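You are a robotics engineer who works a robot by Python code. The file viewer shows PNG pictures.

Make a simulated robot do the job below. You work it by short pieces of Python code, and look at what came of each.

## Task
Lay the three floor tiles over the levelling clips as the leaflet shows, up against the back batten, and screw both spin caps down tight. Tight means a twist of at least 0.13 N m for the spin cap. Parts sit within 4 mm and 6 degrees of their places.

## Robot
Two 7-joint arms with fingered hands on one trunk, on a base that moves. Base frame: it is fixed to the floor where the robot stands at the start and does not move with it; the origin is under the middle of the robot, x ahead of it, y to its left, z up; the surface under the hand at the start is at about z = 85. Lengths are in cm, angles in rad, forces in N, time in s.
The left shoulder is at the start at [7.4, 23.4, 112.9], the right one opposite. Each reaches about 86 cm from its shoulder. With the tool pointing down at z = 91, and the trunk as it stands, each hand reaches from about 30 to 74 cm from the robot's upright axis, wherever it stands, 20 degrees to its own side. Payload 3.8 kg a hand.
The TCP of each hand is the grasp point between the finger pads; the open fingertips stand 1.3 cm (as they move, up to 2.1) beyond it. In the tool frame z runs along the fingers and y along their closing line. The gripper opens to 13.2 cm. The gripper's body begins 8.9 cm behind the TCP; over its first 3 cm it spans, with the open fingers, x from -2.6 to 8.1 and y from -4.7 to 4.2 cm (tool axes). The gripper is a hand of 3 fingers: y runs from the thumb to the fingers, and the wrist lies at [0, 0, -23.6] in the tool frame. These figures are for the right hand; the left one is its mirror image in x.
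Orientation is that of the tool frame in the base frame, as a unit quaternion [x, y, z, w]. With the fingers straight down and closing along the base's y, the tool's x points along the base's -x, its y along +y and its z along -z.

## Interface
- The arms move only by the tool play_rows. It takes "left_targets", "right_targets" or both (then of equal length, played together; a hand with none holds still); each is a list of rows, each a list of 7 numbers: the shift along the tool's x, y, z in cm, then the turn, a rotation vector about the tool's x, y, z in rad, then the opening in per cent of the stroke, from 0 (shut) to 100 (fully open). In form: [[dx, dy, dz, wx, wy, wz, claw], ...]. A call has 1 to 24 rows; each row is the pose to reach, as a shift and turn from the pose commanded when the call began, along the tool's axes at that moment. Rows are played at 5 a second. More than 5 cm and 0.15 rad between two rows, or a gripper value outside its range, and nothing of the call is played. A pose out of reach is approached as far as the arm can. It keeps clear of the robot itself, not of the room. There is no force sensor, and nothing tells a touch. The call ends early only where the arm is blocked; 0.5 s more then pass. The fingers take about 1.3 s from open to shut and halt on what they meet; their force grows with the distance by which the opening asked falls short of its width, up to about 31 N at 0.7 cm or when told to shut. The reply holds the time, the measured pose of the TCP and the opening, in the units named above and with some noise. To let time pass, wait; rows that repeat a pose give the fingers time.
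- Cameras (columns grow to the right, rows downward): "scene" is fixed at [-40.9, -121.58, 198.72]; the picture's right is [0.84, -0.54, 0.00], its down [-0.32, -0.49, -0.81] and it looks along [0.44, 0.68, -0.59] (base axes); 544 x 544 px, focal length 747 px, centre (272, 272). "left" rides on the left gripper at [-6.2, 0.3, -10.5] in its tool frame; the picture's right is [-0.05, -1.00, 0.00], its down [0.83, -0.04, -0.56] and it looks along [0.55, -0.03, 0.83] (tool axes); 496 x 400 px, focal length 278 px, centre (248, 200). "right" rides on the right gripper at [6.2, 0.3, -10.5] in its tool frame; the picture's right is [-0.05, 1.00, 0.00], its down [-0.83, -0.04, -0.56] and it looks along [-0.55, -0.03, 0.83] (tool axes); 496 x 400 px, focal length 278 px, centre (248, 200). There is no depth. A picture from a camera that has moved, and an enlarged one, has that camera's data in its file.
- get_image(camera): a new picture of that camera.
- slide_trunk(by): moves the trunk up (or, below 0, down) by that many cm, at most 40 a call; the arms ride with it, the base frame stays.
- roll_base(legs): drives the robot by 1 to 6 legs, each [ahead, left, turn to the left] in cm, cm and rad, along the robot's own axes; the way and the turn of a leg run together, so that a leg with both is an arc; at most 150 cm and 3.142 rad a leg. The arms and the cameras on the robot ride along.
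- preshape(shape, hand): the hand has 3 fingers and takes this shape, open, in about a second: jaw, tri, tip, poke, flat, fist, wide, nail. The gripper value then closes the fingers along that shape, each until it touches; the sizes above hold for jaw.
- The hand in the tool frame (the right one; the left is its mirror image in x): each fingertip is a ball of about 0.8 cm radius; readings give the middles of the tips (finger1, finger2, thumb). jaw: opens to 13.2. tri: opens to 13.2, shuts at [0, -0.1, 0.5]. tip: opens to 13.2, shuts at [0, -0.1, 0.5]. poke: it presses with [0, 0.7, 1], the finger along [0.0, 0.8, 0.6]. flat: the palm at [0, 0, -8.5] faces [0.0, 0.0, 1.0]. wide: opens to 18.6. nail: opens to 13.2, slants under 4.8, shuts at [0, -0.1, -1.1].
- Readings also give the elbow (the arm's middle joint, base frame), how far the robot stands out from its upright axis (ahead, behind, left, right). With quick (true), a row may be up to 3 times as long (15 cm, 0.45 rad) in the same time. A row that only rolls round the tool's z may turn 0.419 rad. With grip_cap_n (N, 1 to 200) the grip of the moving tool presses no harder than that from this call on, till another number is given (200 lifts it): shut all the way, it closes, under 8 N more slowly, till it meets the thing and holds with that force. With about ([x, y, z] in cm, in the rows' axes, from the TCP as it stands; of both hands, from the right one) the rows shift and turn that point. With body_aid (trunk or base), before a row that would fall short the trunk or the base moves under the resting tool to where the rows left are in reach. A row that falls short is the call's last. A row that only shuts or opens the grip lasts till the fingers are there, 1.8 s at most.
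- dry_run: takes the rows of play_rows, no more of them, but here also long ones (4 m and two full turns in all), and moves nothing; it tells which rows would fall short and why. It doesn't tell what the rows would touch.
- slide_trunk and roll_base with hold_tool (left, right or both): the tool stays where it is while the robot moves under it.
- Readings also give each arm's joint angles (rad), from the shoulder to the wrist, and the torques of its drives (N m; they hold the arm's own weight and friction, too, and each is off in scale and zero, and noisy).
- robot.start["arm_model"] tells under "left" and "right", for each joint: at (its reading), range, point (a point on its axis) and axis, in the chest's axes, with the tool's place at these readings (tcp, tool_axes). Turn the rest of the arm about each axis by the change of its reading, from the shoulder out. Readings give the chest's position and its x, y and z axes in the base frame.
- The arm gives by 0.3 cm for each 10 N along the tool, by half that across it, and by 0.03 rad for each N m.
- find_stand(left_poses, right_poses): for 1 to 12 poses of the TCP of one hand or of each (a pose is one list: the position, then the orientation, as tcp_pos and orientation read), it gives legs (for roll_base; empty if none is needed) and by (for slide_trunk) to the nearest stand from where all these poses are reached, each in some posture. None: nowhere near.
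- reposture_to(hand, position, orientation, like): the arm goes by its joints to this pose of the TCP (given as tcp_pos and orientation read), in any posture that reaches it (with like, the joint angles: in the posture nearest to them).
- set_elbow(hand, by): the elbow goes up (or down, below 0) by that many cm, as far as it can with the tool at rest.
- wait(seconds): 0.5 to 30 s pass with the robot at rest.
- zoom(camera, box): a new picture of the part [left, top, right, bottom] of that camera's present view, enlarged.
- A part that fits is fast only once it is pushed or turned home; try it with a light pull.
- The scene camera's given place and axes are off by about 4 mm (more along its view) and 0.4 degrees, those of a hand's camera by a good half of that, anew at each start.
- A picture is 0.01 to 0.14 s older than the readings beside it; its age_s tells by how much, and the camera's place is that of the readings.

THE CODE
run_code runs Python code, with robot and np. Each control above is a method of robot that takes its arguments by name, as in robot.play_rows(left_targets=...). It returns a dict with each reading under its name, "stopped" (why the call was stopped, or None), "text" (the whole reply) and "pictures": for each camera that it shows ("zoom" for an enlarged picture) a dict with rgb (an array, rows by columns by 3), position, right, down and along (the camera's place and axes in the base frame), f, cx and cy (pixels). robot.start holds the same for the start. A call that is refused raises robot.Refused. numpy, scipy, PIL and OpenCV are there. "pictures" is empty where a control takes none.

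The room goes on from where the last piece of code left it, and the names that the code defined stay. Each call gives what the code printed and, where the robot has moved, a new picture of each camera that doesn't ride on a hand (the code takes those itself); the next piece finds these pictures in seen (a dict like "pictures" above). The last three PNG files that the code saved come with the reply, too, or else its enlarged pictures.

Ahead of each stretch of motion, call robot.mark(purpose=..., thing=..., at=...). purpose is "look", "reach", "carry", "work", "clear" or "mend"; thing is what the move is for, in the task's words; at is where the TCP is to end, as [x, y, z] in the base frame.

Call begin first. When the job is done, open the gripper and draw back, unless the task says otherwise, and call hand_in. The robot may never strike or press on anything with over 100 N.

Request:
begin()

```text
The code runs in /workdir/runs/start0.
time: 0.0
left_tcp_pos: [32.66, 17.8, 113.68]
left_orientation: [0.0, 1.0, 0.0, 0.0]
left_finger_gap: 13.19
left_shape: jaw
left_fingertips: [[-1.16, 7.4, 0.41], [1.18, 7.36, 0.54], [0.02, -7.53, 0.41]]
left_joint angles: [2.046, 1.258, -0.744, 2.121, -0.904, 1.988, -0.019]
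left_joint torques: [14.87, 3.29, 3.27, -4.17, -0.11, 0.04, 0.11]
left_elbow: [29.86, 44.04, 123.5]
right_tcp_pos: [48.4, -15.07, 111.36]
right_orientation: [-0.001, 1.0, 0.0, 0.0]
right_finger_gap: 13.2
right_shape: jaw
right_fingertips: [[1.21, 7.34, 0.5], [-1.15, 7.44, 0.53], [-0.05, -7.5, 0.34]]
right_joint angles: [2.089, 1.051, -1.037, 1.611, -1.253, 1.951, 2.7]
right_joint torques: [13.44, 3.22, 5.37, -1.93, -0.14, -0.13, 0.13]
right_elbow: [33.99, -38.53, 122.95]
trunk travel left (down, up): [-41.5, 6.7]
robot x, y, heading: [0.03, 0.15, -0.003]
stands out: [53.3, 28.0, 51.5, 45.7]
chest position: [2.85, -0.03, 111.81]
chest axes: [[0.9293, 0.0, -0.3693], [0.0, 1.0, 0.0], [0.3693, 0.0, 0.9293]]
at 0 s; pictures: scene
```

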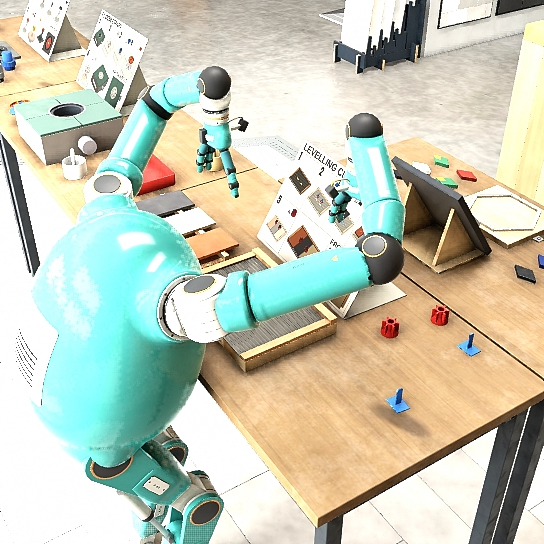

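```python
from PIL import Image
import numpy as np, pprint
def save(p,name,scale=1):
    im=Image.fromarray(p['rgb'])
    if scale!=1: im=im.resize((int(im.width*scale),int(im.height*scale)),Image.LANCZOS)
    im.save(name)
print(robot.start.keys())
pprint.pprint(robot.start['arm_model'])
L0=robot.get_image(camera='left')['pictures']['left']
R0=robot.get_image(camera='right')['pictures']['right']
save(L0,'l.png',2);save(R0,'r.png',2)
z=robot.zoom(camera='scene',box=[230,120,410,300]); save(z['pictures']['zoom'],'z.png')
print({k:v for k,v in z['pictures']['zoom'].items() if k!='rgb'}, z['pictures']['zoom']['rgb'].shape)
```

```text
dict_keys(['stopped', 'text', 'time', 'left_tcp_pos', 'left_orientation', 'left_finger_gap', 'left_shape', 'left_fingertips', 'left_joint angles', 'left_joint torques', 'left_elbow', 'right_tcp_pos', 'right_orientation', 'right_finger_gap', 'right_shape', 'right_fingertips', 'right_joint angles', 'right_joint torques', 'right_elbow', 'trunk travel left (down, up)', 'robot x, y, heading', 'stands out', 'chest position', 'chest axes', 'pictures', 'arm_model'])
{'left': {'at': [2.04553,
                 1.25856,
                 -0.74351,
                 2.12023,
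                 -0.9046,
                 1.98863,
                 -0.01885],
          'axis': [[0.0, -0.9553, -0.2955],
                   [-0.4572, -0.2628, 0.8497],
                   [-0.5111, -0.7042, -0.4928],
                   [0.8452, -0.3076, -0.437],
                   [0.1337, 0.9135, -0.3843],
                   [0.9291, 0.0193, 0.3692],
                   [-0.3693, 0.0007, 0.9293]],
          'point': [[2.0, 17.39, 0.0],
                    [3.81, 23.41, 2.84],
                    [8.76, 30.22, 7.61],
                    [20.75, 44.22, 20.95],
                    [21.01, 36.31, 27.02],
                    [18.3, 17.83, 34.8],
                    [20.34, 17.82, 29.68]],
          'range': [[-1.15192, 2.96706],
                    [-0.40143, 2.56563],
                    [-2.56563, 2.56563],
                    [0.03491, 2.51327],
                    [-2.86234, 2.86234],
                    [-2.00713, 2.00713],
                    [-3.00197, 3.00197]],
          'slides': [False, False, False, False, False, False, False],
          'tcp': [27.03, 17.81, 12.83],
          'tool_axes': [[-0.9293, -0.0005, -0.3693],
                        [-0.0001, 1.0, -0.0009],
                        [0.3693, -0.0007, -0.9293]]},
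 'right': {'at': [2.08846,
                  1.05069,
                  -1.03655,
                  1.61164,
                  -1.25367,
                  1.95093,
                  2.70037],
           'axis': [[0.0, -0.9553, 0.2955],
                    [0.4949, -0.2568, -0.8302],
                    [0.6354, -0.5447, 0.5473],
                    [-0.7277, -0.1856, 0.6603],
                    [0.232, 0.8394, 0.4916],
                    [-0.8402, 0.4276, -0.3336],
                    [0.3692, 0.0003, -0.9294]],
           'point': [[2.0, -17.39, 0.0],
                     [3.77, -23.39, 2.91],
                     [9.92, -28.66, 8.21],
                     [25.02, -38.53, 22.08],
                     [29.14, -32.05, 28.44],
                     [33.84, -15.06, 38.39],
                     [35.87, -15.06, 33.28]],
           'range': [[-1.15192, 2.96706],
                     [-0.40143, 2.56563],
                     [-2.56563, 2.56563],
                     [0.03491, 2.51327],
                     [-2.86234, 2.86234],
                     [-2.00713, 2.00713],
                     [-3.00197, 3.00197]],
           'slides': [False, False, False, False, False, False, False],
           'tcp': [42.56, -15.06, 16.42],
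           'tool_axes': [[-0.9294, 0.0007, -0.3692],
                         [0.0005, 1.0, 0.0005],
                         [0.3692, 0.0003, -0.9294]]}}
{'position': array([ -40.9 , -121.58,  198.72]), 'right': array([ 0.8416, -0.54  ,  0.    ]), 'down': array([-0.3174, -0.4947, -0.809 ]), 'along': array([ 0.4369,  0.6809, -0.5878]), 'f': 2258.5, 'cx': 126.9, 'cy': 459.4, 'age_s': 0.021} (544, 544, 3)
at 0 s; pictures: l.png, r.png, z.png
```

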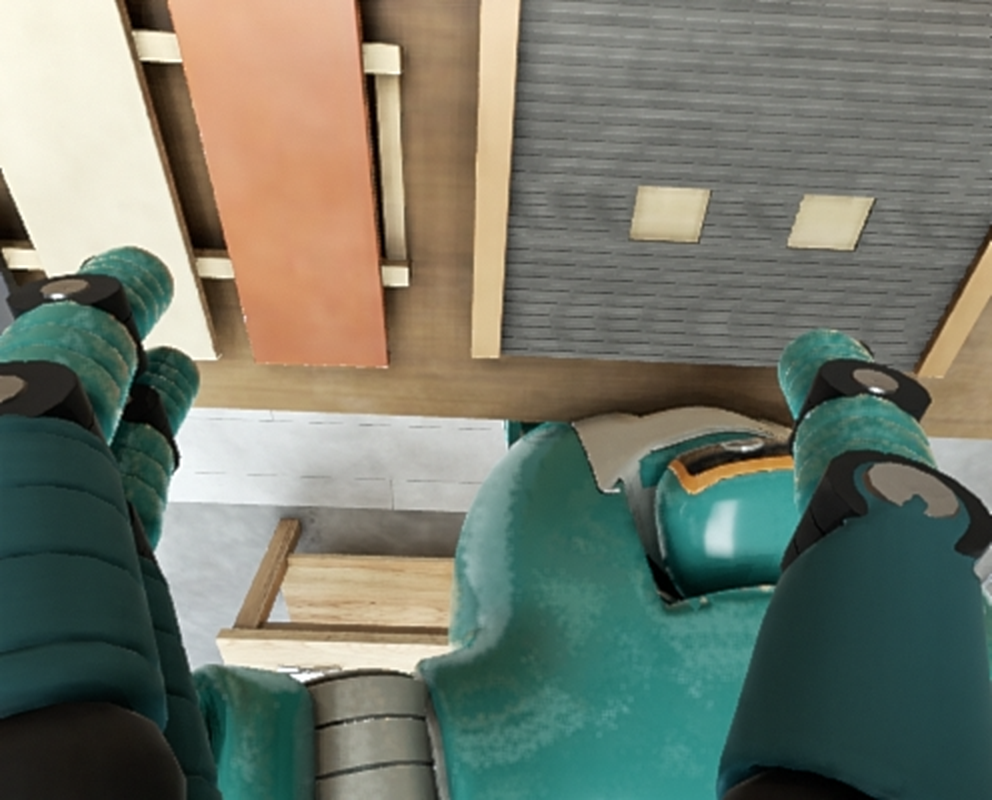

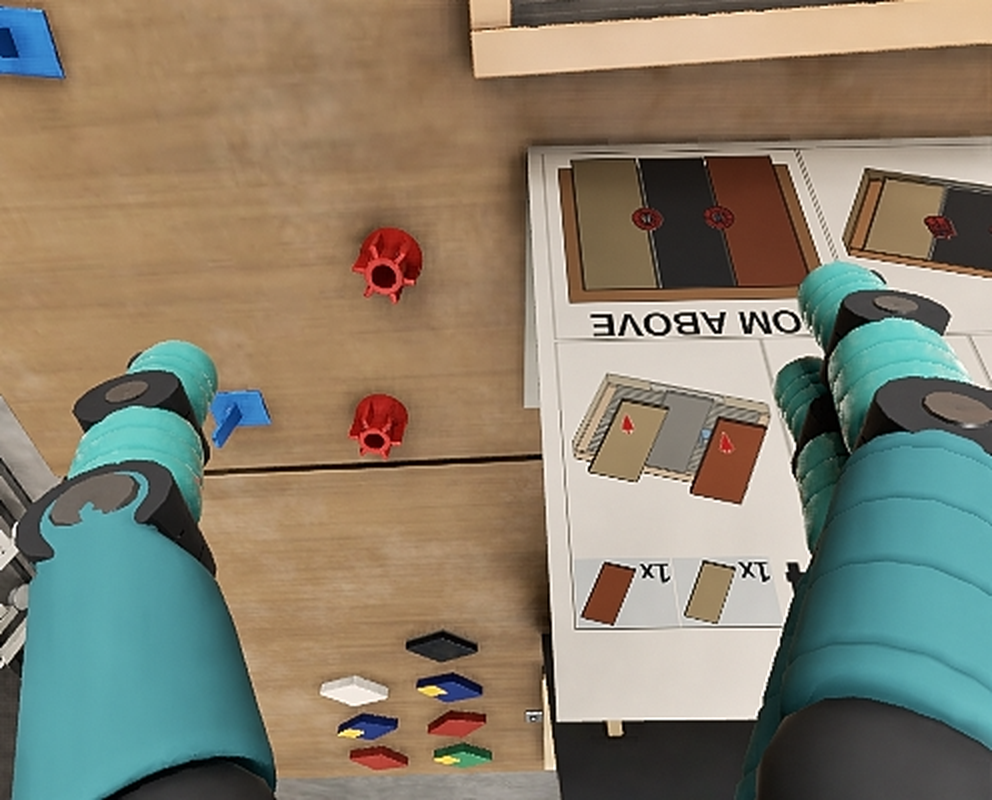

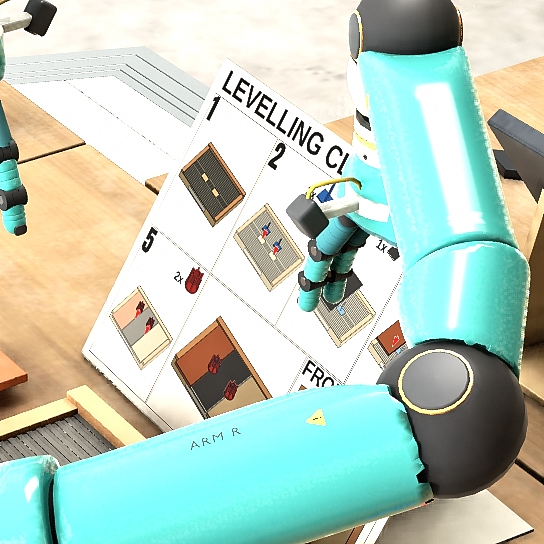

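```python
def zoom(cam,box,name=None,scale=1):
    z=robot.zoom(camera=cam,box=box)['pictures']['zoom']
    if name: save(z,name,scale)
    return z
z=zoom('scene',[275,140,365,230],'a.png',1.7)
z=zoom('scene',[255,185,345,275],'b.png',1.7)
z=zoom('right',[265,60,496,330]); Image.fromarray(z['rgb'][::-1,::-1]).resize((z['rgb'].shape[1]*2,z['rgb'].shape[0]*2),Image.LANCZOS).save('c.png')
```

```text
at 0 s; pictures: a.png, b.png, c.png
```

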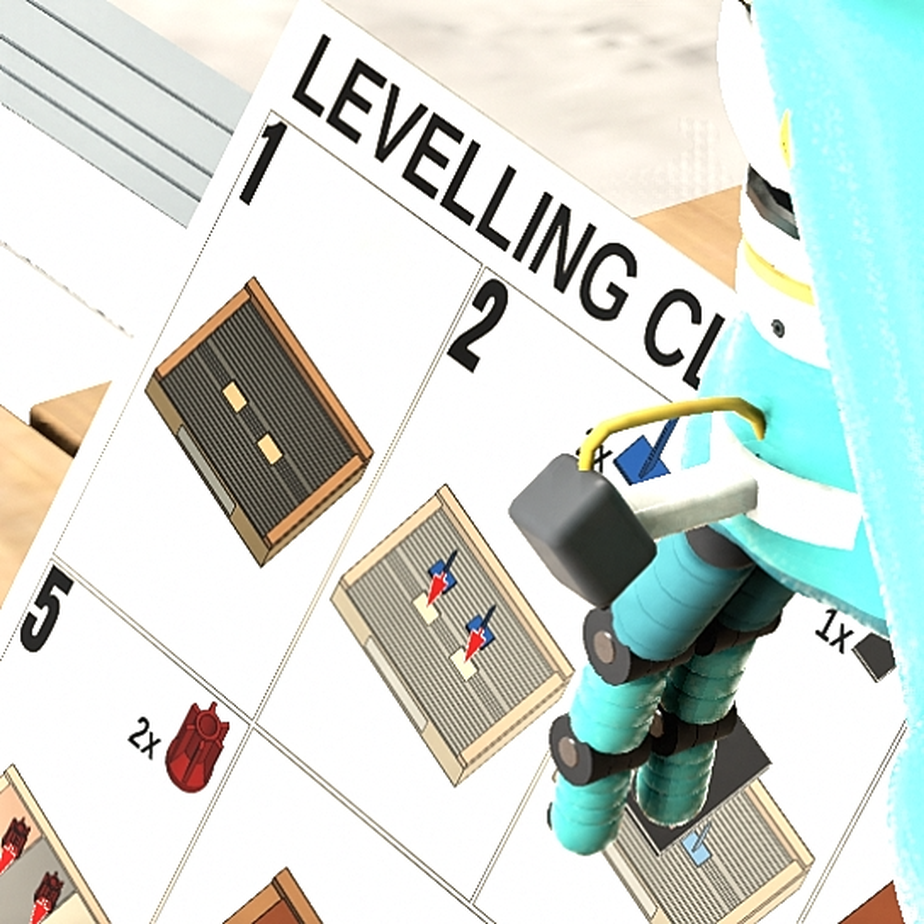

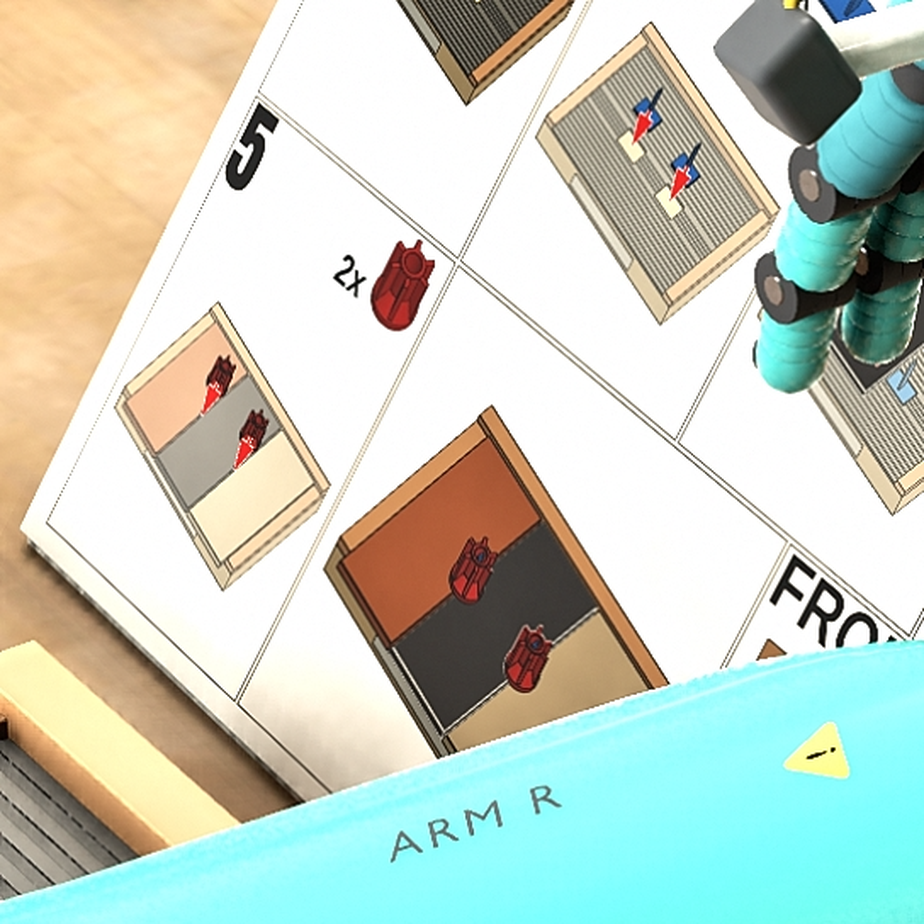

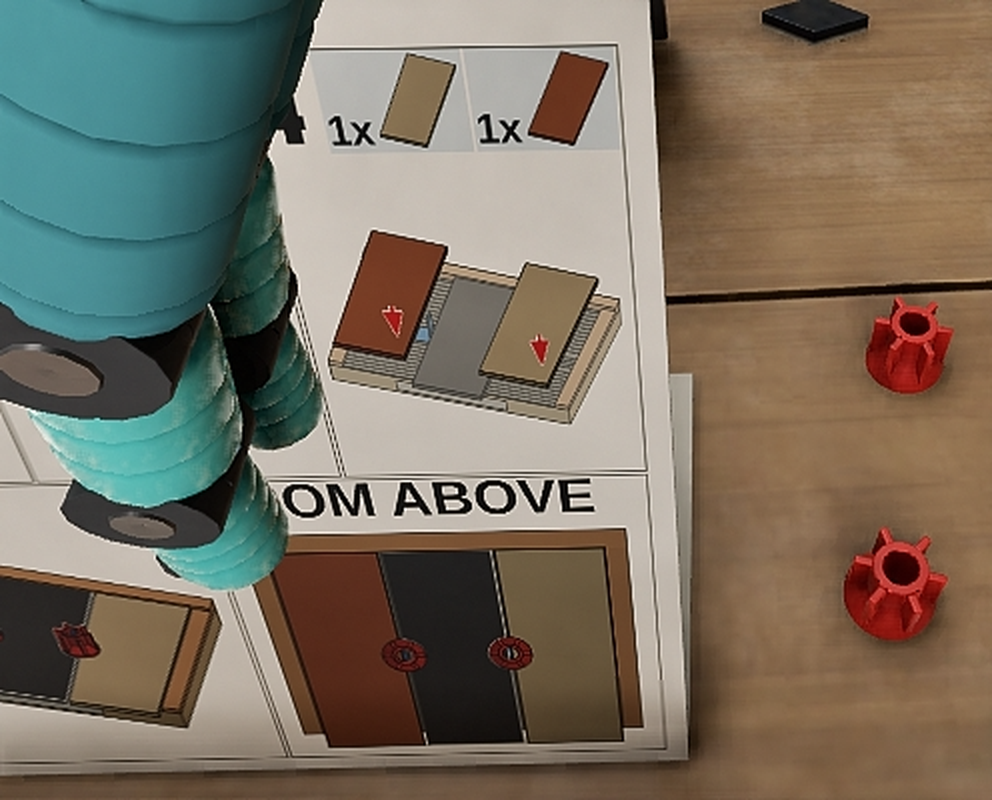

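```python
z=zoom('scene',[120,170,300,350],'a.png',1.8)
z=zoom('scene',[190,230,360,400],'b.png',1.8)
z=zoom('scene',[360,290,500,430],'c.png',1.8)
```

```text
at 0 s; pictures: a.png, b.png, c.png
```

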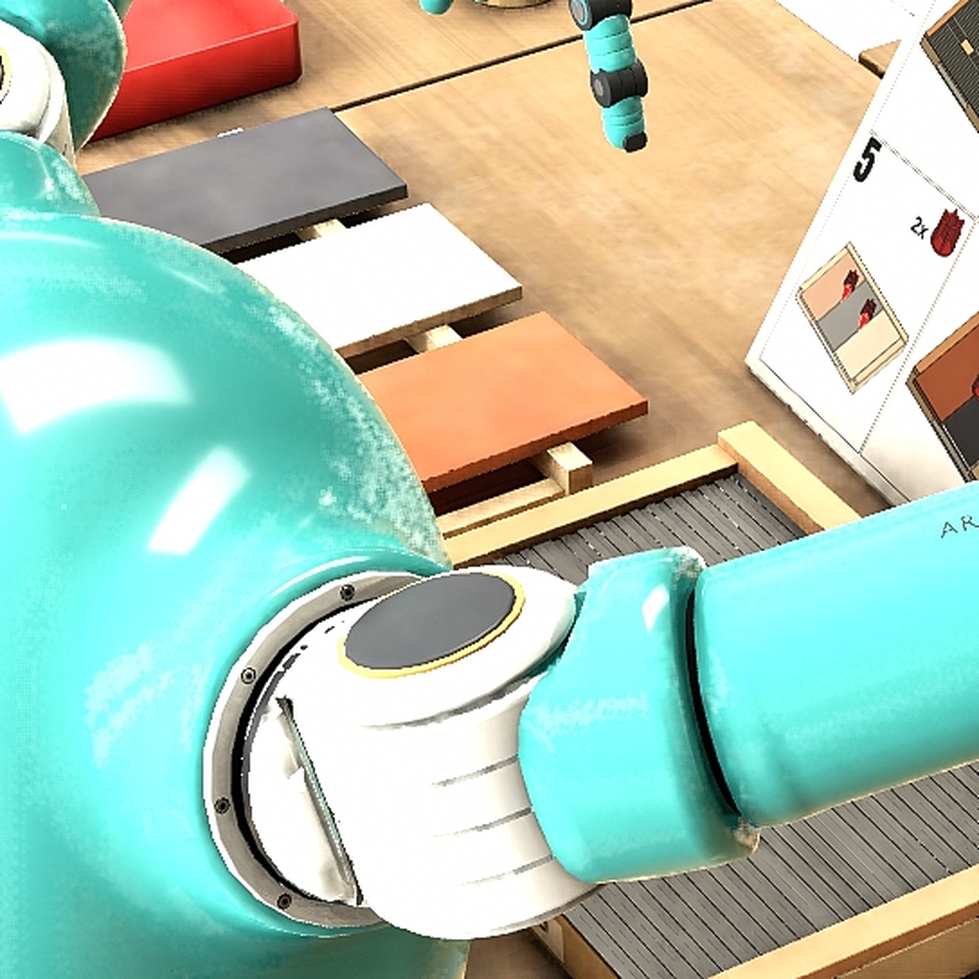

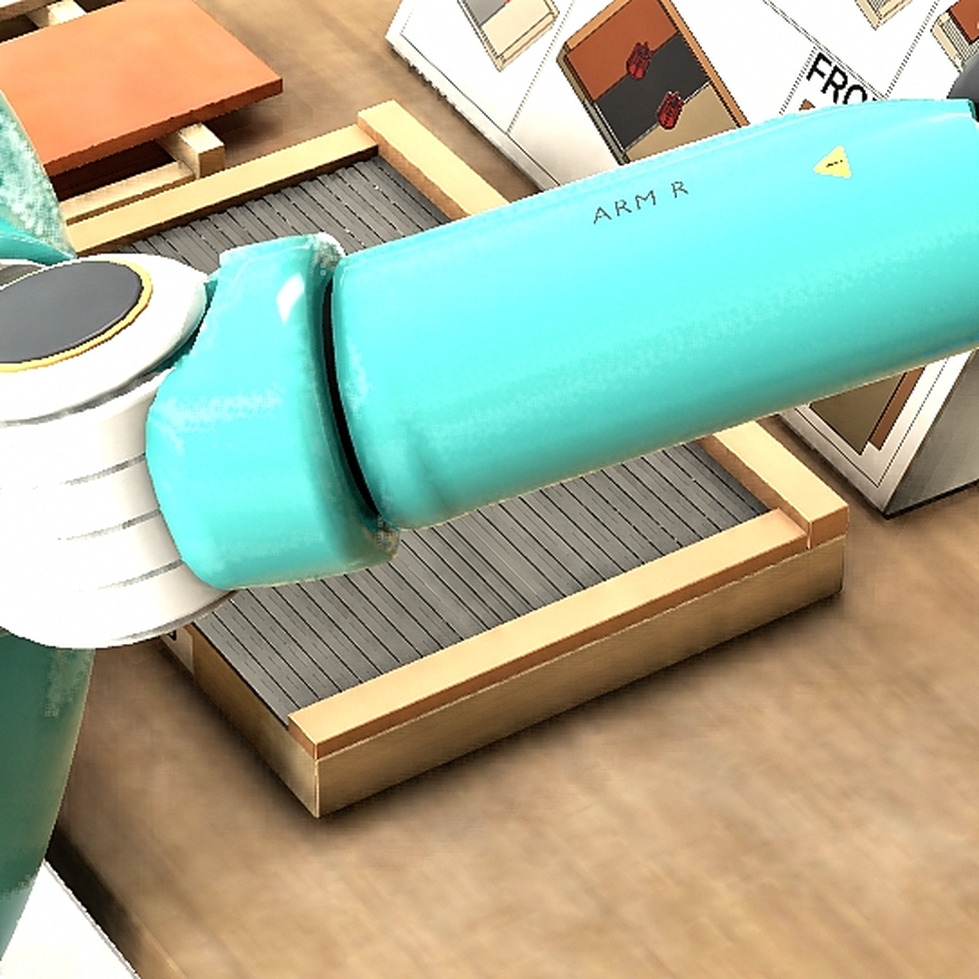

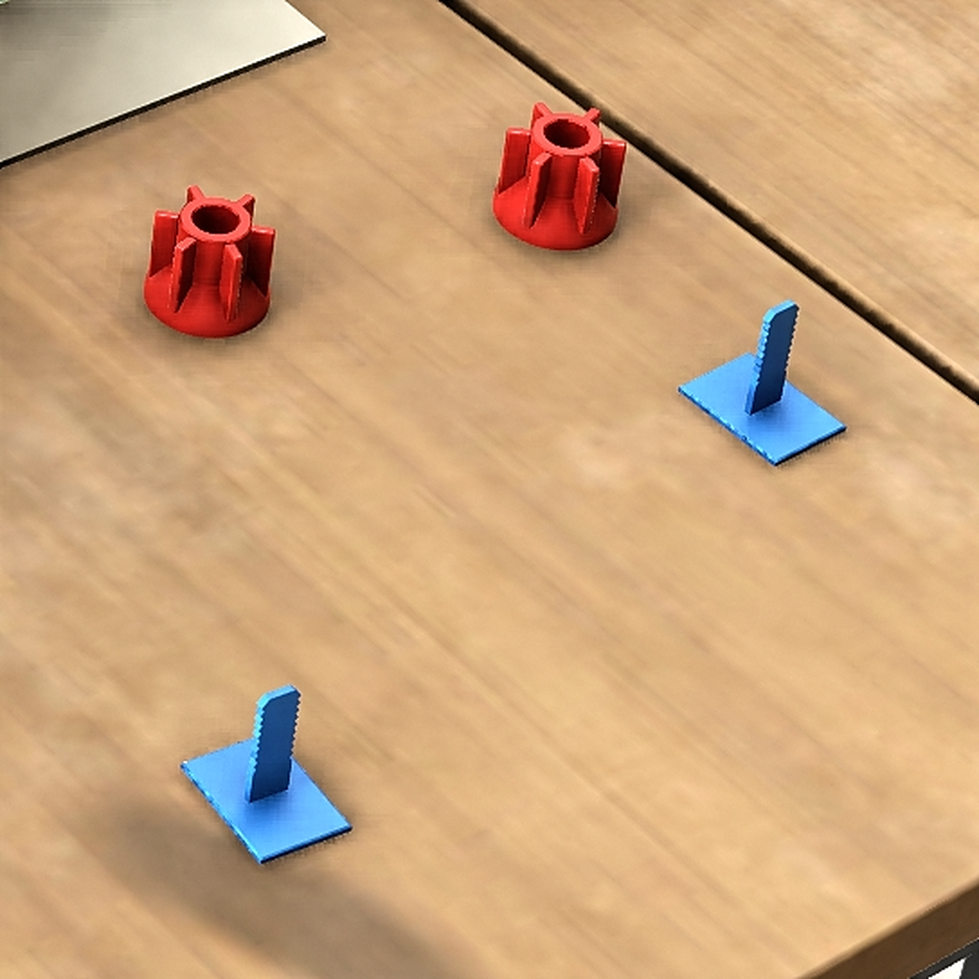

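```python
from scipy.spatial.transform import Rotation as Rot
from PIL import ImageDraw
np.set_printoptions(precision=3,suppress=True,linewidth=150)
def ray(p,u,v,s=1):
    d=np.array(p['along'])+np.array(p['right'])*(u/s-p['cx'])/p['f']+np.array(p['down'])*(v/s-p['cy'])/p['f']
    return np.array(p['position'],float),d/np.linalg.norm(d)
def hit(p,u,v,z,s=1):
    o,d=ray(p,u,v,s); return o+d*(z-o[2])/d[2]
def proj(p,X,s=1):
    X=np.array(X,float)-np.array(p['position'])
    w=X@np.array(p['along'])
    return np.stack([(X@np.array(p['right']))/w*p['f']+p['cx'],(X@np.array(p['down']))/w*p['f']+p['cy']],-1)*s
def tri(*rays):
    A=np.zeros((3,3));b=np.zeros(3)
    for o,d in rays:
        M=np.eye(3)-np.outer(d,d);A+=M;b+=M@o
    X=np.linalg.solve(A,b)
    return X,[round(float(np.linalg.norm(np.cross(X-o,d))),2) for o,d in rays]
S0=robot.start['pictures']['scene']
zA=zoom('scene',[120,170,300,350]);zB=zoom('scene',[190,230,360,400]);zC=zoom('scene',[360,290,500,430])
for P in (L0,R0): print({k:v for k,v in P.items() if k!='rgb'})
print('cap1',tri(ray(zC,216,218,1.8),ray(R0,382,275,2)))
print('cap2',tri(ray(zC,566,133,1.8),ray(R0,376,438,2)))
print('tray back right top corner',tri(ray(zB,848,507,1.8),ray(R0,474,78,2)))
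print('tray back right top inner',tri(ray(zB,810,523,1.8),ray(R0,471,32,2)))
print('tray front right top outer',tri(ray(zB,316,742,1.8),ray(L0,943,378,2)))
print('tray front right top inner',tri(ray(zB,288,715,1.8),ray(L0,918,376,2)))
print('tray bottom',hit(zB,318,817,85,1.8),hit(zB,842,592,85,1.8))
for nm,pts in dict(clipA=[(181,766),(261,861),(352,827)],clipB=[(678,389),(776,463),(846,428)]).items():
    print(nm,[hit(zC,*q,85.1,1.8) for q in pts])
zl1=zoom('left',[225,60,496,210],'a.png',2)
zl2=zoom('left',[0,0,260,210],'b.png',2)
zr1=zoom('right',[0,0,280,240],'c.png',2)
```

```text
{'position': array([ 38.88,  18.22, 124.12]), 'right': array([ 0.052, -0.999,  0.002]), 'down': array([-0.831, -0.043,  0.555]), 'along': array([-0.554, -0.031, -0.832]), 'f': 277.6, 'cx': 248.0, 'cy': 200.0, 'age_s': 0.048}
{'position': array([ 42.21, -14.63, 121.73]), 'right': array([0.052, 0.999, 0.001]), 'down': array([ 0.83 , -0.044,  0.556]), 'along': array([ 0.555, -0.028, -0.831]), 'f': 277.6, 'cx': 248.0, 'cy': 200.0, 'age_s': 0.042}
cap1 (array([ 55.494, -22.924,  86.287]), [0.05, 0.05])
cap2 (array([ 68.987, -25.667,  86.092]), [0.15, 0.15])
tray back right top corner (array([ 44.571, -16.06 ,  87.356]), [0.29, 0.29])
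tray back right top inner (array([ 42.551, -16.1  ,  87.472]), [0.35, 0.35])
tray front right top outer (array([ 18.834, -17.13 ,  88.103]), [0.24, 0.24])
tray front right top inner (array([ 18.813, -15.198,  88.01 ]), [0.19, 0.19])
tray bottom [ 18.637 -17.945  85.   ] [ 43.201 -18.178  85.   ]
clipA [array([ 39.087, -41.087,  85.1  ]), array([ 38.59 , -45.333,  85.1  ]), array([ 41.743, -45.742,  85.1  ])]
clipB [array([ 63.599, -36.716,  85.1  ]), array([ 63.724, -41.015,  85.1  ]), array([ 66.826, -41.028,  85.1  ])]
at 0 s; pictures: a.png, b.png, c.png
```

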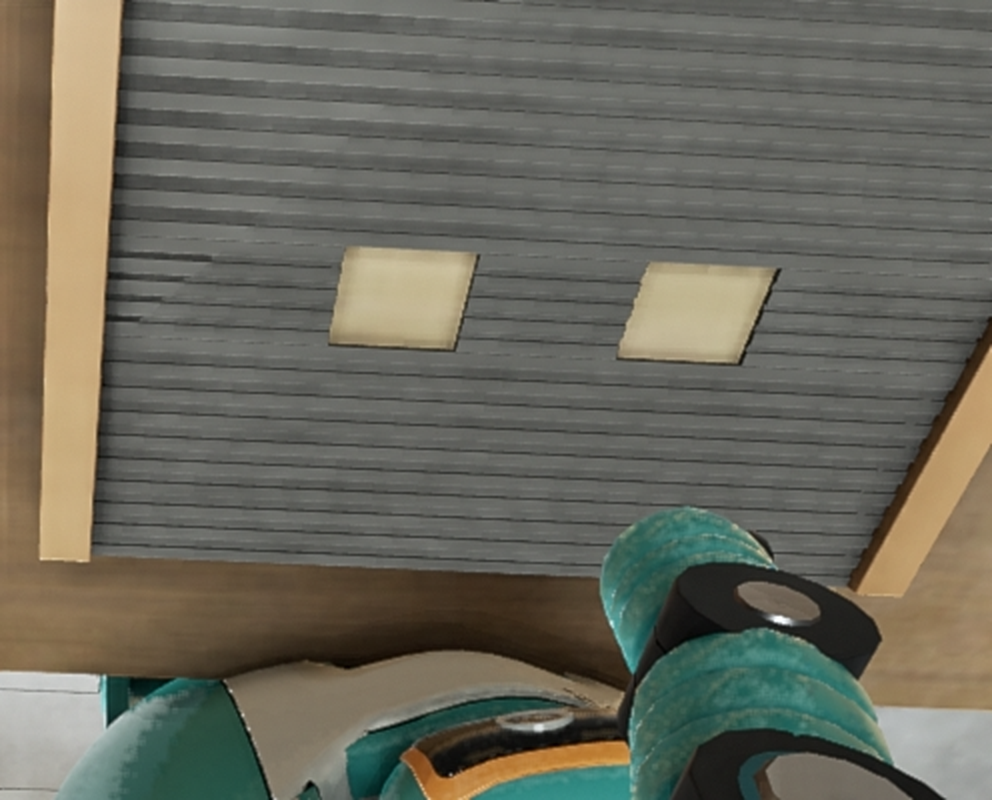

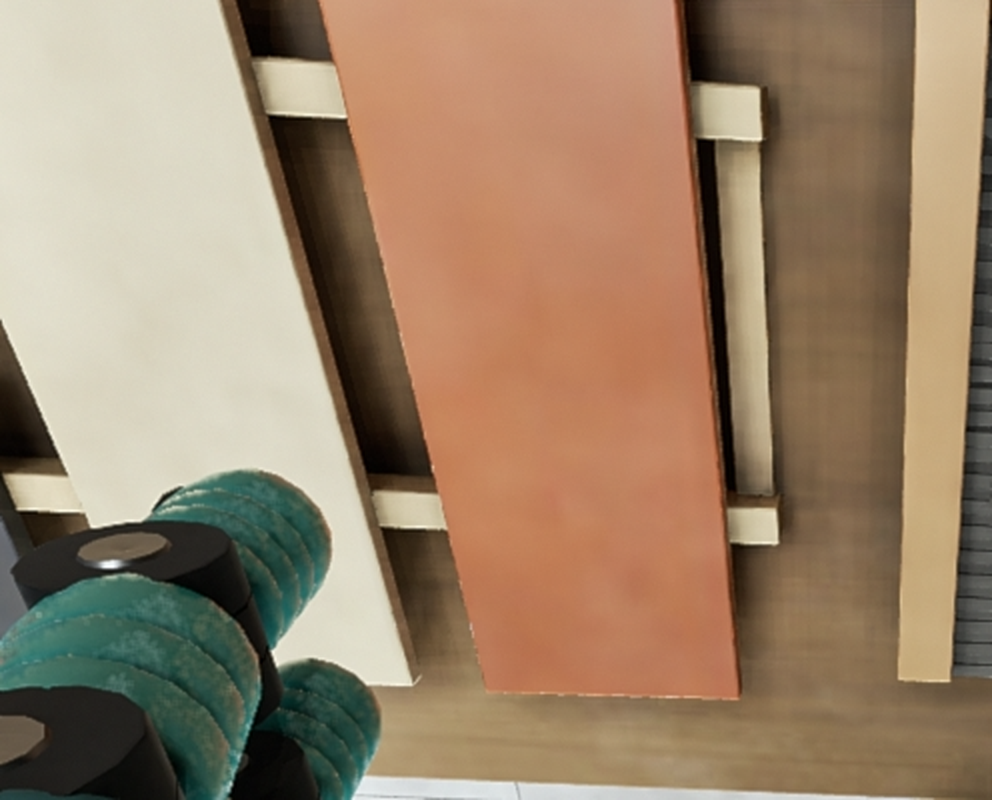

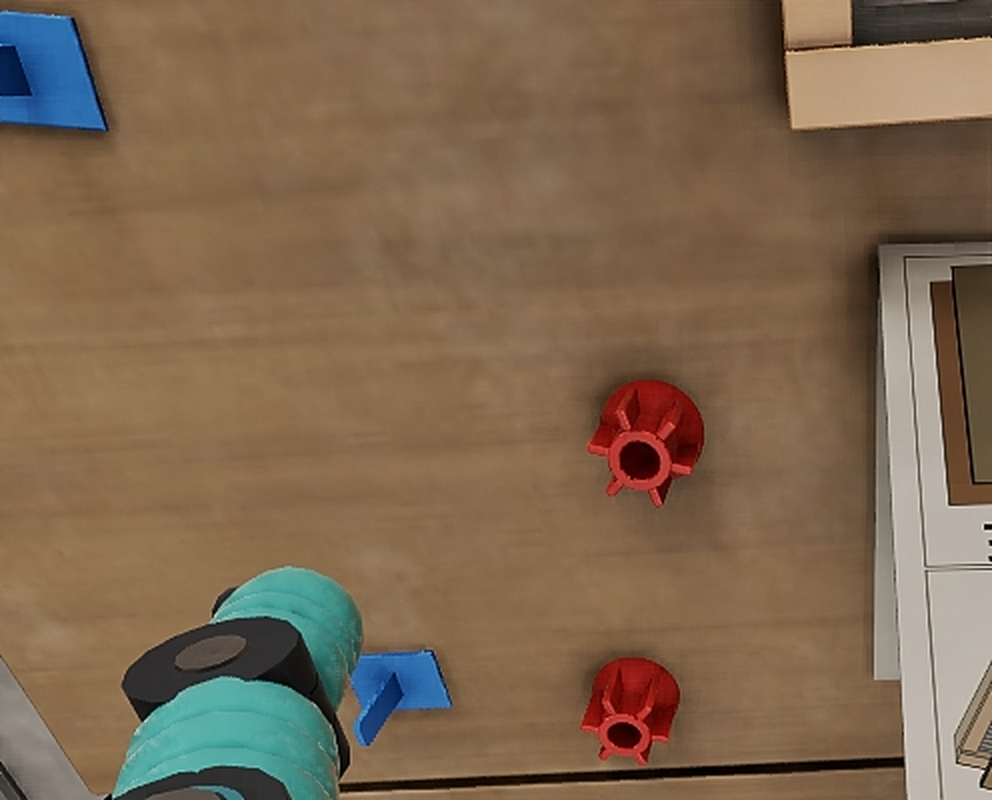

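```python
print('clipB -x+y',tri(ray(zC,678,389,1.8),ray(zr1,433,650,2)))
print('clipB +x+y',tri(ray(zC,749,353,1.8),ray(zr1,452,707,2)))
print('clipB top',tri(ray(zC,779,306,1.8),ray(zr1,363,738,2)))
print('clipA -x+y',tri(ray(zC,181,766,1.8),ray(zr1,75,16,2)))
print('cap1',tri(ray(zC,216,218,1.8),ray(zr1,640,460,2)))
print('cap2',tri(ray(zC,566,133,1.8),ray(zr1,623,734,2)))
print('leaflet base corner',tri(ray(zC,325,37,1.8),ray(zr1,875,680,2)))
print('rack end top corner (+x,-y)',tri(ray(zA,592,462,1.8),ray(zl2,763,88,2)))
print('rack end top corner (-x,-y)',tri(ray(zA,568,470,1.8),ray(zl2,762,141,2)))
for zt in (82,82.5,83):
    print(zt,'tray bottom',hit(zB,318,817,zt,1.8),hit(zB,842,592,zt,1.8))
for zt in (86,87,88):
    print(zt,'red',hit(zA,545,311,zt,1.8),hit(zA,648,402,zt,1.8),hit(zl2,485,690,zt,2),hit(zl2,739,697,zt,2),hit(zl2,320,0,zt,2),hit(zl2,682,0,zt,2))
    print(zt,'beige',hit(zA,429,203,zt,1.8),hit(zA,522,287,zt,1.8),hit(zl2,412,685,zt,2),hit(zl2,220,0,zt,2))
    print(zt,'dark',hit(zA,328,108,zt,1.8),hit(zA,406,185,zt,1.8))
for zt in (86,86.5,87):
    print(zt,'pads',[hit(zl1,*q,zt,2)[:2] for q in [(346,246),(479,253),(455,351),(329,346),(650,262),(781,268),(741,365),(616,359)]])
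for zt in (87.5,88):
    print(zt,'battens',[hit(zl1,*q,zt,2)[:2] for q in [(40,560),(90,561),(55,0),(121,0),(858,595),(905,596),(992,345)]])
    print([hit(zB,*q,zt,1.8)[:2] for q in [(392,100),(358,112),(848,507),(810,523),(316,742),(288,715)]])
```

```text
clipB -x+y (array([ 65.668, -35.224,  83.177]), [0.23, 0.23])
clipB +x+y (array([ 69.008, -35.184,  83.236]), [0.31, 0.31])
clipB top (array([ 67.308, -37.35 ,  87.725]), [0.37, 0.37])
clipA -x+y (array([ 40.076, -39.95 ,  83.538]), [0.11, 0.11])
cap1 (array([ 55.605, -22.823,  86.171]), [0.04, 0.04])
cap2 (array([ 68.944, -25.789,  86.287]), [0.26, 0.26])
leaflet base corner (array([ 69.35 , -13.458,  82.162]), [0.2, 0.2])
rack end top corner (+x,-y) (array([38.061, 23.6  , 84.659]), [0.37, 0.37])
rack end top corner (-x,-y) (array([36.664, 23.649, 84.7  ]), [0.43, 0.43])
82 tray bottom [ 20.208 -15.211  82.   ] [ 45.42  -15.451  82.   ]
82.5 tray bottom [ 19.946 -15.667  82.5  ] [ 45.05  -15.905  82.5  ]
83 tray bottom [ 19.684 -16.123  83.   ] [ 44.68 -16.36  83.  ]
86 red [42.206 34.78  86.   ] [42.382 24.694 86.   ] [16.083 36.005 86.   ] [16.285 25.524 86.   ] [39.289 36.449 86.   ] [39.845 25.886 86.   ]
86 beige [42.264 47.487 86.   ] [42.34  37.438 86.   ] [16.168 38.967 86.   ] [39.136 39.365 86.   ]
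86 dark [42.367 59.537 86.   ] [42.107 49.814 86.   ]
87 red [41.469 33.393 87.   ] [41.643 23.396 87.   ] [16.681 35.539 87.   ] [16.878 25.332 87.   ] [39.279 35.971 87.   ] [39.82  25.684 87.   ]
87 beige [41.526 45.987 87.   ] [41.601 36.027 87.   ] [16.764 38.423 87.   ] [39.129 38.811 87.   ]
87 dark [41.628 57.93  87.   ] [41.371 48.294 87.   ]
88 red [40.732 32.006 88.   ] [40.904 22.098 88.   ] [17.279 35.072 88.   ] [17.47 25.14 88.  ] [39.268 35.493 88.   ] [39.795 25.483 88.   ]
88 beige [40.788 44.487 88.   ] [40.863 34.616 88.   ] [17.36  37.879 88.   ] [39.122 38.256 88.   ]
88 dark [40.889 56.324 88.   ] [40.634 46.773 88.   ]
86 pads [array([30.844,  8.305]), array([30.854,  3.47 ]), array([27.28 ,  3.424]), array([27.222,  8.241]), array([30.867, -2.802]), array([30.909, -7.638]), array([27.312, -7.662]), array([27.293, -2.796])]
86.5 pads [array([30.949,  8.435]), array([30.959,  3.664]), array([27.432,  3.618]), array([27.375,  8.372]), array([30.972, -2.527]), array([31.013, -7.298]), array([27.463, -7.323]), array([27.445, -2.52 ])]
87 pads [array([31.054,  8.566]), array([31.064,  3.857]), array([27.584,  3.812]), array([27.528,  8.503]), array([31.078, -2.251]), array([31.118, -6.959]), array([27.615, -6.983]), array([27.597, -2.244])]
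87.5 battens [array([18.24 , 18.877]), array([18.299, 16.817]), array([37.815, 18.976]), array([37.92 , 16.964]), array([ 18.321, -15.658]), array([ 18.375, -17.668]), array([ 28.968, -15.478])]
[array([44.659, 18.61 ]), array([42.829, 18.618]), array([ 44.711, -16.345]), array([ 42.815, -16.331]), array([ 19.371, -16.681]), array([ 19.25 , -14.807])]
88 battens [array([18.522, 18.868]), array([18.58 , 16.836]), array([37.829, 18.966]), array([37.934, 16.981]), array([ 18.602, -15.195]), array([ 18.655, -17.178]), array([ 29.103, -15.017])]
[array([44.274, 17.98 ]), array([42.453, 17.988]), array([ 44.326, -16.818]), array([ 42.438, -16.804]), array([ 19.1  , -17.153]), array([ 18.98 , -15.287])]
at 0 s; pictures: none, as the robot has not moved
```

```python
def Rdown(yaw=0):
    return Rot.from_euler('z',yaw)*Rot.from_quat([0,1,0,0])
def pose(p,yaw=0): return [float(x) for x in p]+[float(x) for x in Rdown(yaw).as_quat()]
def fs(**k):
    r=robot.find_stand(**k); print(r['text'])
for nm,p in dict(clipA=(41.5,-42,86.5),clipB=(67.3,-37.3,86.5),cap1=(55.6,-22.8,85.5),cap2=(69,-25.8,85.5),pk1=(29.25,6,90),pk2=(29.25,-4.9,90)).items():
    for yaw in (0,np.pi):
        print(nm,yaw,end=' ');fs(right_poses=[pose(p,yaw)])
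for nm,p in dict(dark=(29.3,56,86),beige=(29.3,43.5,86),red=(29.3,30.6,86),mid=(29.3,0.5,88),rt=(29.3,-10,88),lf=(29.3,11,88),g1=(15.3,11,88),g2=(15.3,-10,88),push=(5.5,-10,88)).items():
    for yaw in (0,np.pi):
        print(nm,yaw,end=' ');fs(left_poses=[pose(p,yaw)])
print(hit(L0,500,420,82.7,2),hit(L0,200,407,82.7,2))
```

```text
clipA 0 legs: []
by: 0.0
clipA 3.141592653589793 legs: []
by: 0.0
clipB 0 legs: [[0.0, -7.5, 0.0], [0.0, 0.0, 0.262]]
by: 0.0
clipB 3.141592653589793 legs: [[0.0, -7.5, 0.0], [0.0, 0.0, 0.262]]
by: 0.0
cap1 0 legs: []
by: 0.0
cap1 3.141592653589793 legs: []
by: 0.0
cap2 0 legs: [[0.0, 0.0, 0.262]]
by: 0.0
cap2 3.141592653589793 legs: [[0.0, 0.0, 0.262]]
by: 0.0
pk1 0 legs: []
by: 0.0
pk1 3.141592653589793 legs: []
by: 0.0
pk2 0 legs: []
by: 0.0
pk2 3.141592653589793 legs: []
by: 0.0
dark 0 legs: []
by: 0.0
dark 3.141592653589793 legs: []
by: 0.0
beige 0 legs: []
by: 0.0
beige 3.141592653589793 legs: []
by: 0.0
red 0 legs: []
by: 0.0
red 3.141592653589793 legs: []
by: 0.0
mid 0 legs: []
by: 0.0
mid 3.141592653589793 legs: []
by: 0.0
rt 0 legs: []
by: 0.0
rt 3.141592653589793 legs: []
by: 0.0
lf 0 legs: []
by: 0.0
lf 3.141592653589793 legs: []
by: 0.0
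g1 0 legs: [[-7.5, 7.5, 0.0]]
by: 0.0
g1 3.141592653589793 legs: [[-15.0, 0.0, 0.0]]
by: 0.0
g2 0 legs: [[-7.5, 0.0, 0.0]]
by: 0.0
g2 3.141592653589793 legs: [[-7.5, 0.0, 0.0]]
by: 0.0
push 0 legs: [[-15.0, 0.0, 0.0]]
by: 0.0
push 3.141592653589793 legs: [[-15.0, 7.5, 0.0]]
by: 0.0
[ 9.087 16.193 82.7  ] [ 9.151 43.34  82.7  ]
at 0 s; pictures: scene
```

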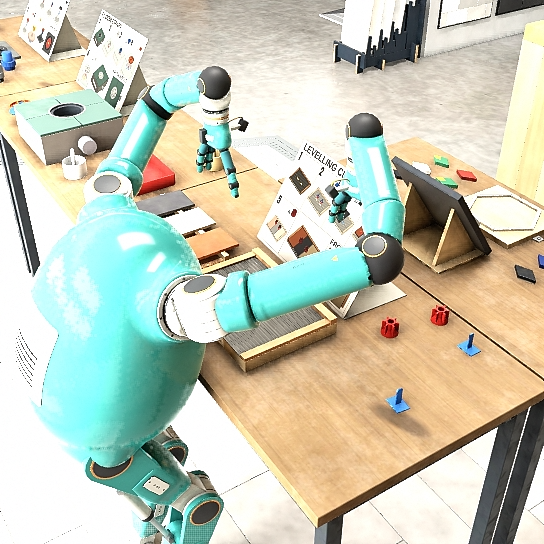

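```python
from scipy.spatial.transform import Slerp
from scipy.optimize import least_squares
AM=robot.start['arm_model']
state=dict(robot.start)
def upd(r):
    global state
    for k,v in r.items():
        if k not in('pictures','text'): state[k]=v
    return r
def cur(h): return np.array(state[h+'_tcp_pos'],float),Rot.from_quat(state[h+'_orientation'])
def chest(): return np.array(state['chest position']),np.array(state['chest axes']).T
def fk(h,q,full=False):
    m=AM[h];R=np.eye(3);t=np.zeros(3);pts=[]
    for a,p,q0,qi in zip(m['axis'],m['point'],m['at'],q):
        a=np.array(a);a=a/np.linalg.norm(a);p=np.array(p)
        pts.append(R@p+t)
        Ri=Rot.from_rotvec(a*(qi-q0)).as_matrix()
        t=R@(p-Ri@p)+t;R=R@Ri
    c,C=chest()
    P=C@(R@np.array(m['tcp'])+t)+c;RR=C@R@np.array(m['tool_axes']).T
    if full: return P,Rot.from_matrix(RR),[C@x+c for x in pts]
    return P,Rot.from_matrix(RR)
for h in('left','right'):
    P,R,pts=fk(h,state[h+'_joint angles'],True);print(P,R.as_quat(),np.array(pts))
def torows(p0,R0_,poses,claws):
    rows=[]
    for (p,R),c in zip(poses,claws):
        rows.append([float(x) for x in R0_.inv().apply(np.array(p)-p0)]+[float(x) for x in (R0_.inv()*R).as_rotvec()]+[float(c)])
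    return rows
def dry(h,poses):
    p0,R0_=cur(h)
    r=robot.dry_run(**{h+'_targets':torows(p0,R0_,poses,[50]*len(poses))});print(r['text']);return r
r=dry('right',[((67.3,-37.3,100),Rdown()),((67.3,-37.3,92),Rdown()),((67.3,-37.3,86.5),Rdown())])
r=dry('right',[((69,-25.8,100),Rdown()),((69,-25.8,92),Rdown()),((69,-25.8,85.5),Rdown())])
r=dry('right',[((41.5,-42,100),Rdown()),((41.5,-42,86.5),Rdown()),((41.5,-42,96),Rdown()),((29.3,6,96),Rdown()),((29.3,6,90),Rdown()),((29.3,-5,90),Rdown())])
```

```text
[ 32.679  17.754 113.737] [ 0.001  1.    -0.    -0.   ] [[  4.709  17.36  111.071]
 [  7.439  23.38  113.043]
 [ 13.805  30.185 115.65 ]
 [ 29.881  44.174 123.623]
 [ 32.355  36.257 129.162]
 [ 32.688  17.77  137.377]
 [ 32.691  17.761 131.866]]
[ 48.465 -15.101 111.37 ] [ 0.  1.  0. -0.] [[  4.709 -17.42  111.071]
 [  7.428 -23.42  113.123]
 [ 15.098 -28.691 115.781]
 [ 34.247 -38.564 123.103]
 [ 40.429 -32.09  127.494]
 [ 48.484 -15.107 135.007]
 [ 48.481 -15.105 129.508]]
every row is in reach
right fingertips at the last pose, as now bent (base frame): [[66.1, -29.9, 85.9], [68.5, -29.9, 85.9], [67.2, -44.8, 86.0]]
every row is in reach
right fingertips at the last pose, as now bent (base frame): [[67.8, -18.4, 84.9], [70.2, -18.4, 84.9], [68.9, -33.3, 85.0]]
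every row is in reach
right fingertips at the last pose, as now bent (base frame): [[28.1, 2.5, 89.4], [30.5, 2.5, 89.4], [29.3, -12.4, 89.5]]
at 0 s; pictures: scene
```

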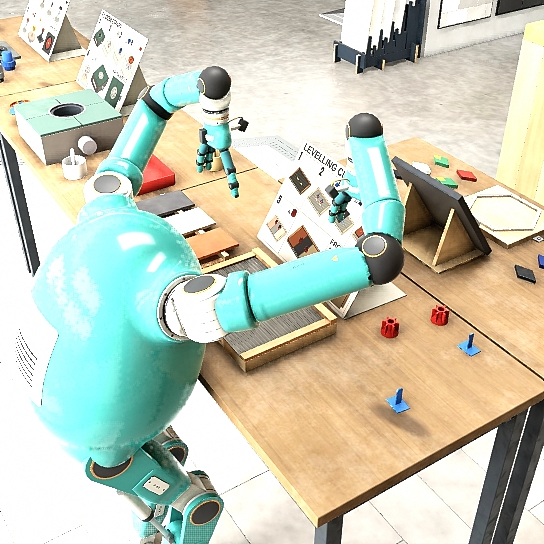

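```python
zp1=zoom('left',[295,75,375,140],'a.png',2)
zp2=zoom('left',[378,78,458,143],'b.png',2)
zp3=zoom('left',[170,110,270,200],'c.png',2)
for z in (zp1,zp2,zp3): print({k:v for k,v in z.items() if k!='rgb'},z['rgb'].shape)
```

```text
{'position': array([ 38.88,  18.22, 124.12]), 'right': array([ 0.052, -0.999,  0.002]), 'down': array([-0.831, -0.043,  0.555]), 'along': array([-0.554, -0.031, -0.832]), 'f': 1708.2, 'cx': -287.4, 'cy': 769.2, 'age_s': 0.048} (400, 496, 3)
{'position': array([ 38.88,  18.22, 124.12]), 'right': array([ 0.052, -0.999,  0.002]), 'down': array([-0.831, -0.043,  0.555]), 'along': array([-0.554, -0.031, -0.832]), 'f': 1708.2, 'cx': -798.2, 'cy': 750.8, 'age_s': 0.048} (400, 496, 3)
{'position': array([ 38.88,  18.22, 124.12]), 'right': array([ 0.052, -0.999,  0.002]), 'down': array([-0.831, -0.043,  0.555]), 'along': array([-0.554, -0.031, -0.832]), 'f': 1233.7, 'cx': 372.4, 'cy': 400.0, 'age_s': 0.048} (400, 496, 3)
at 0 s; pictures: a.png, b.png, c.png
```

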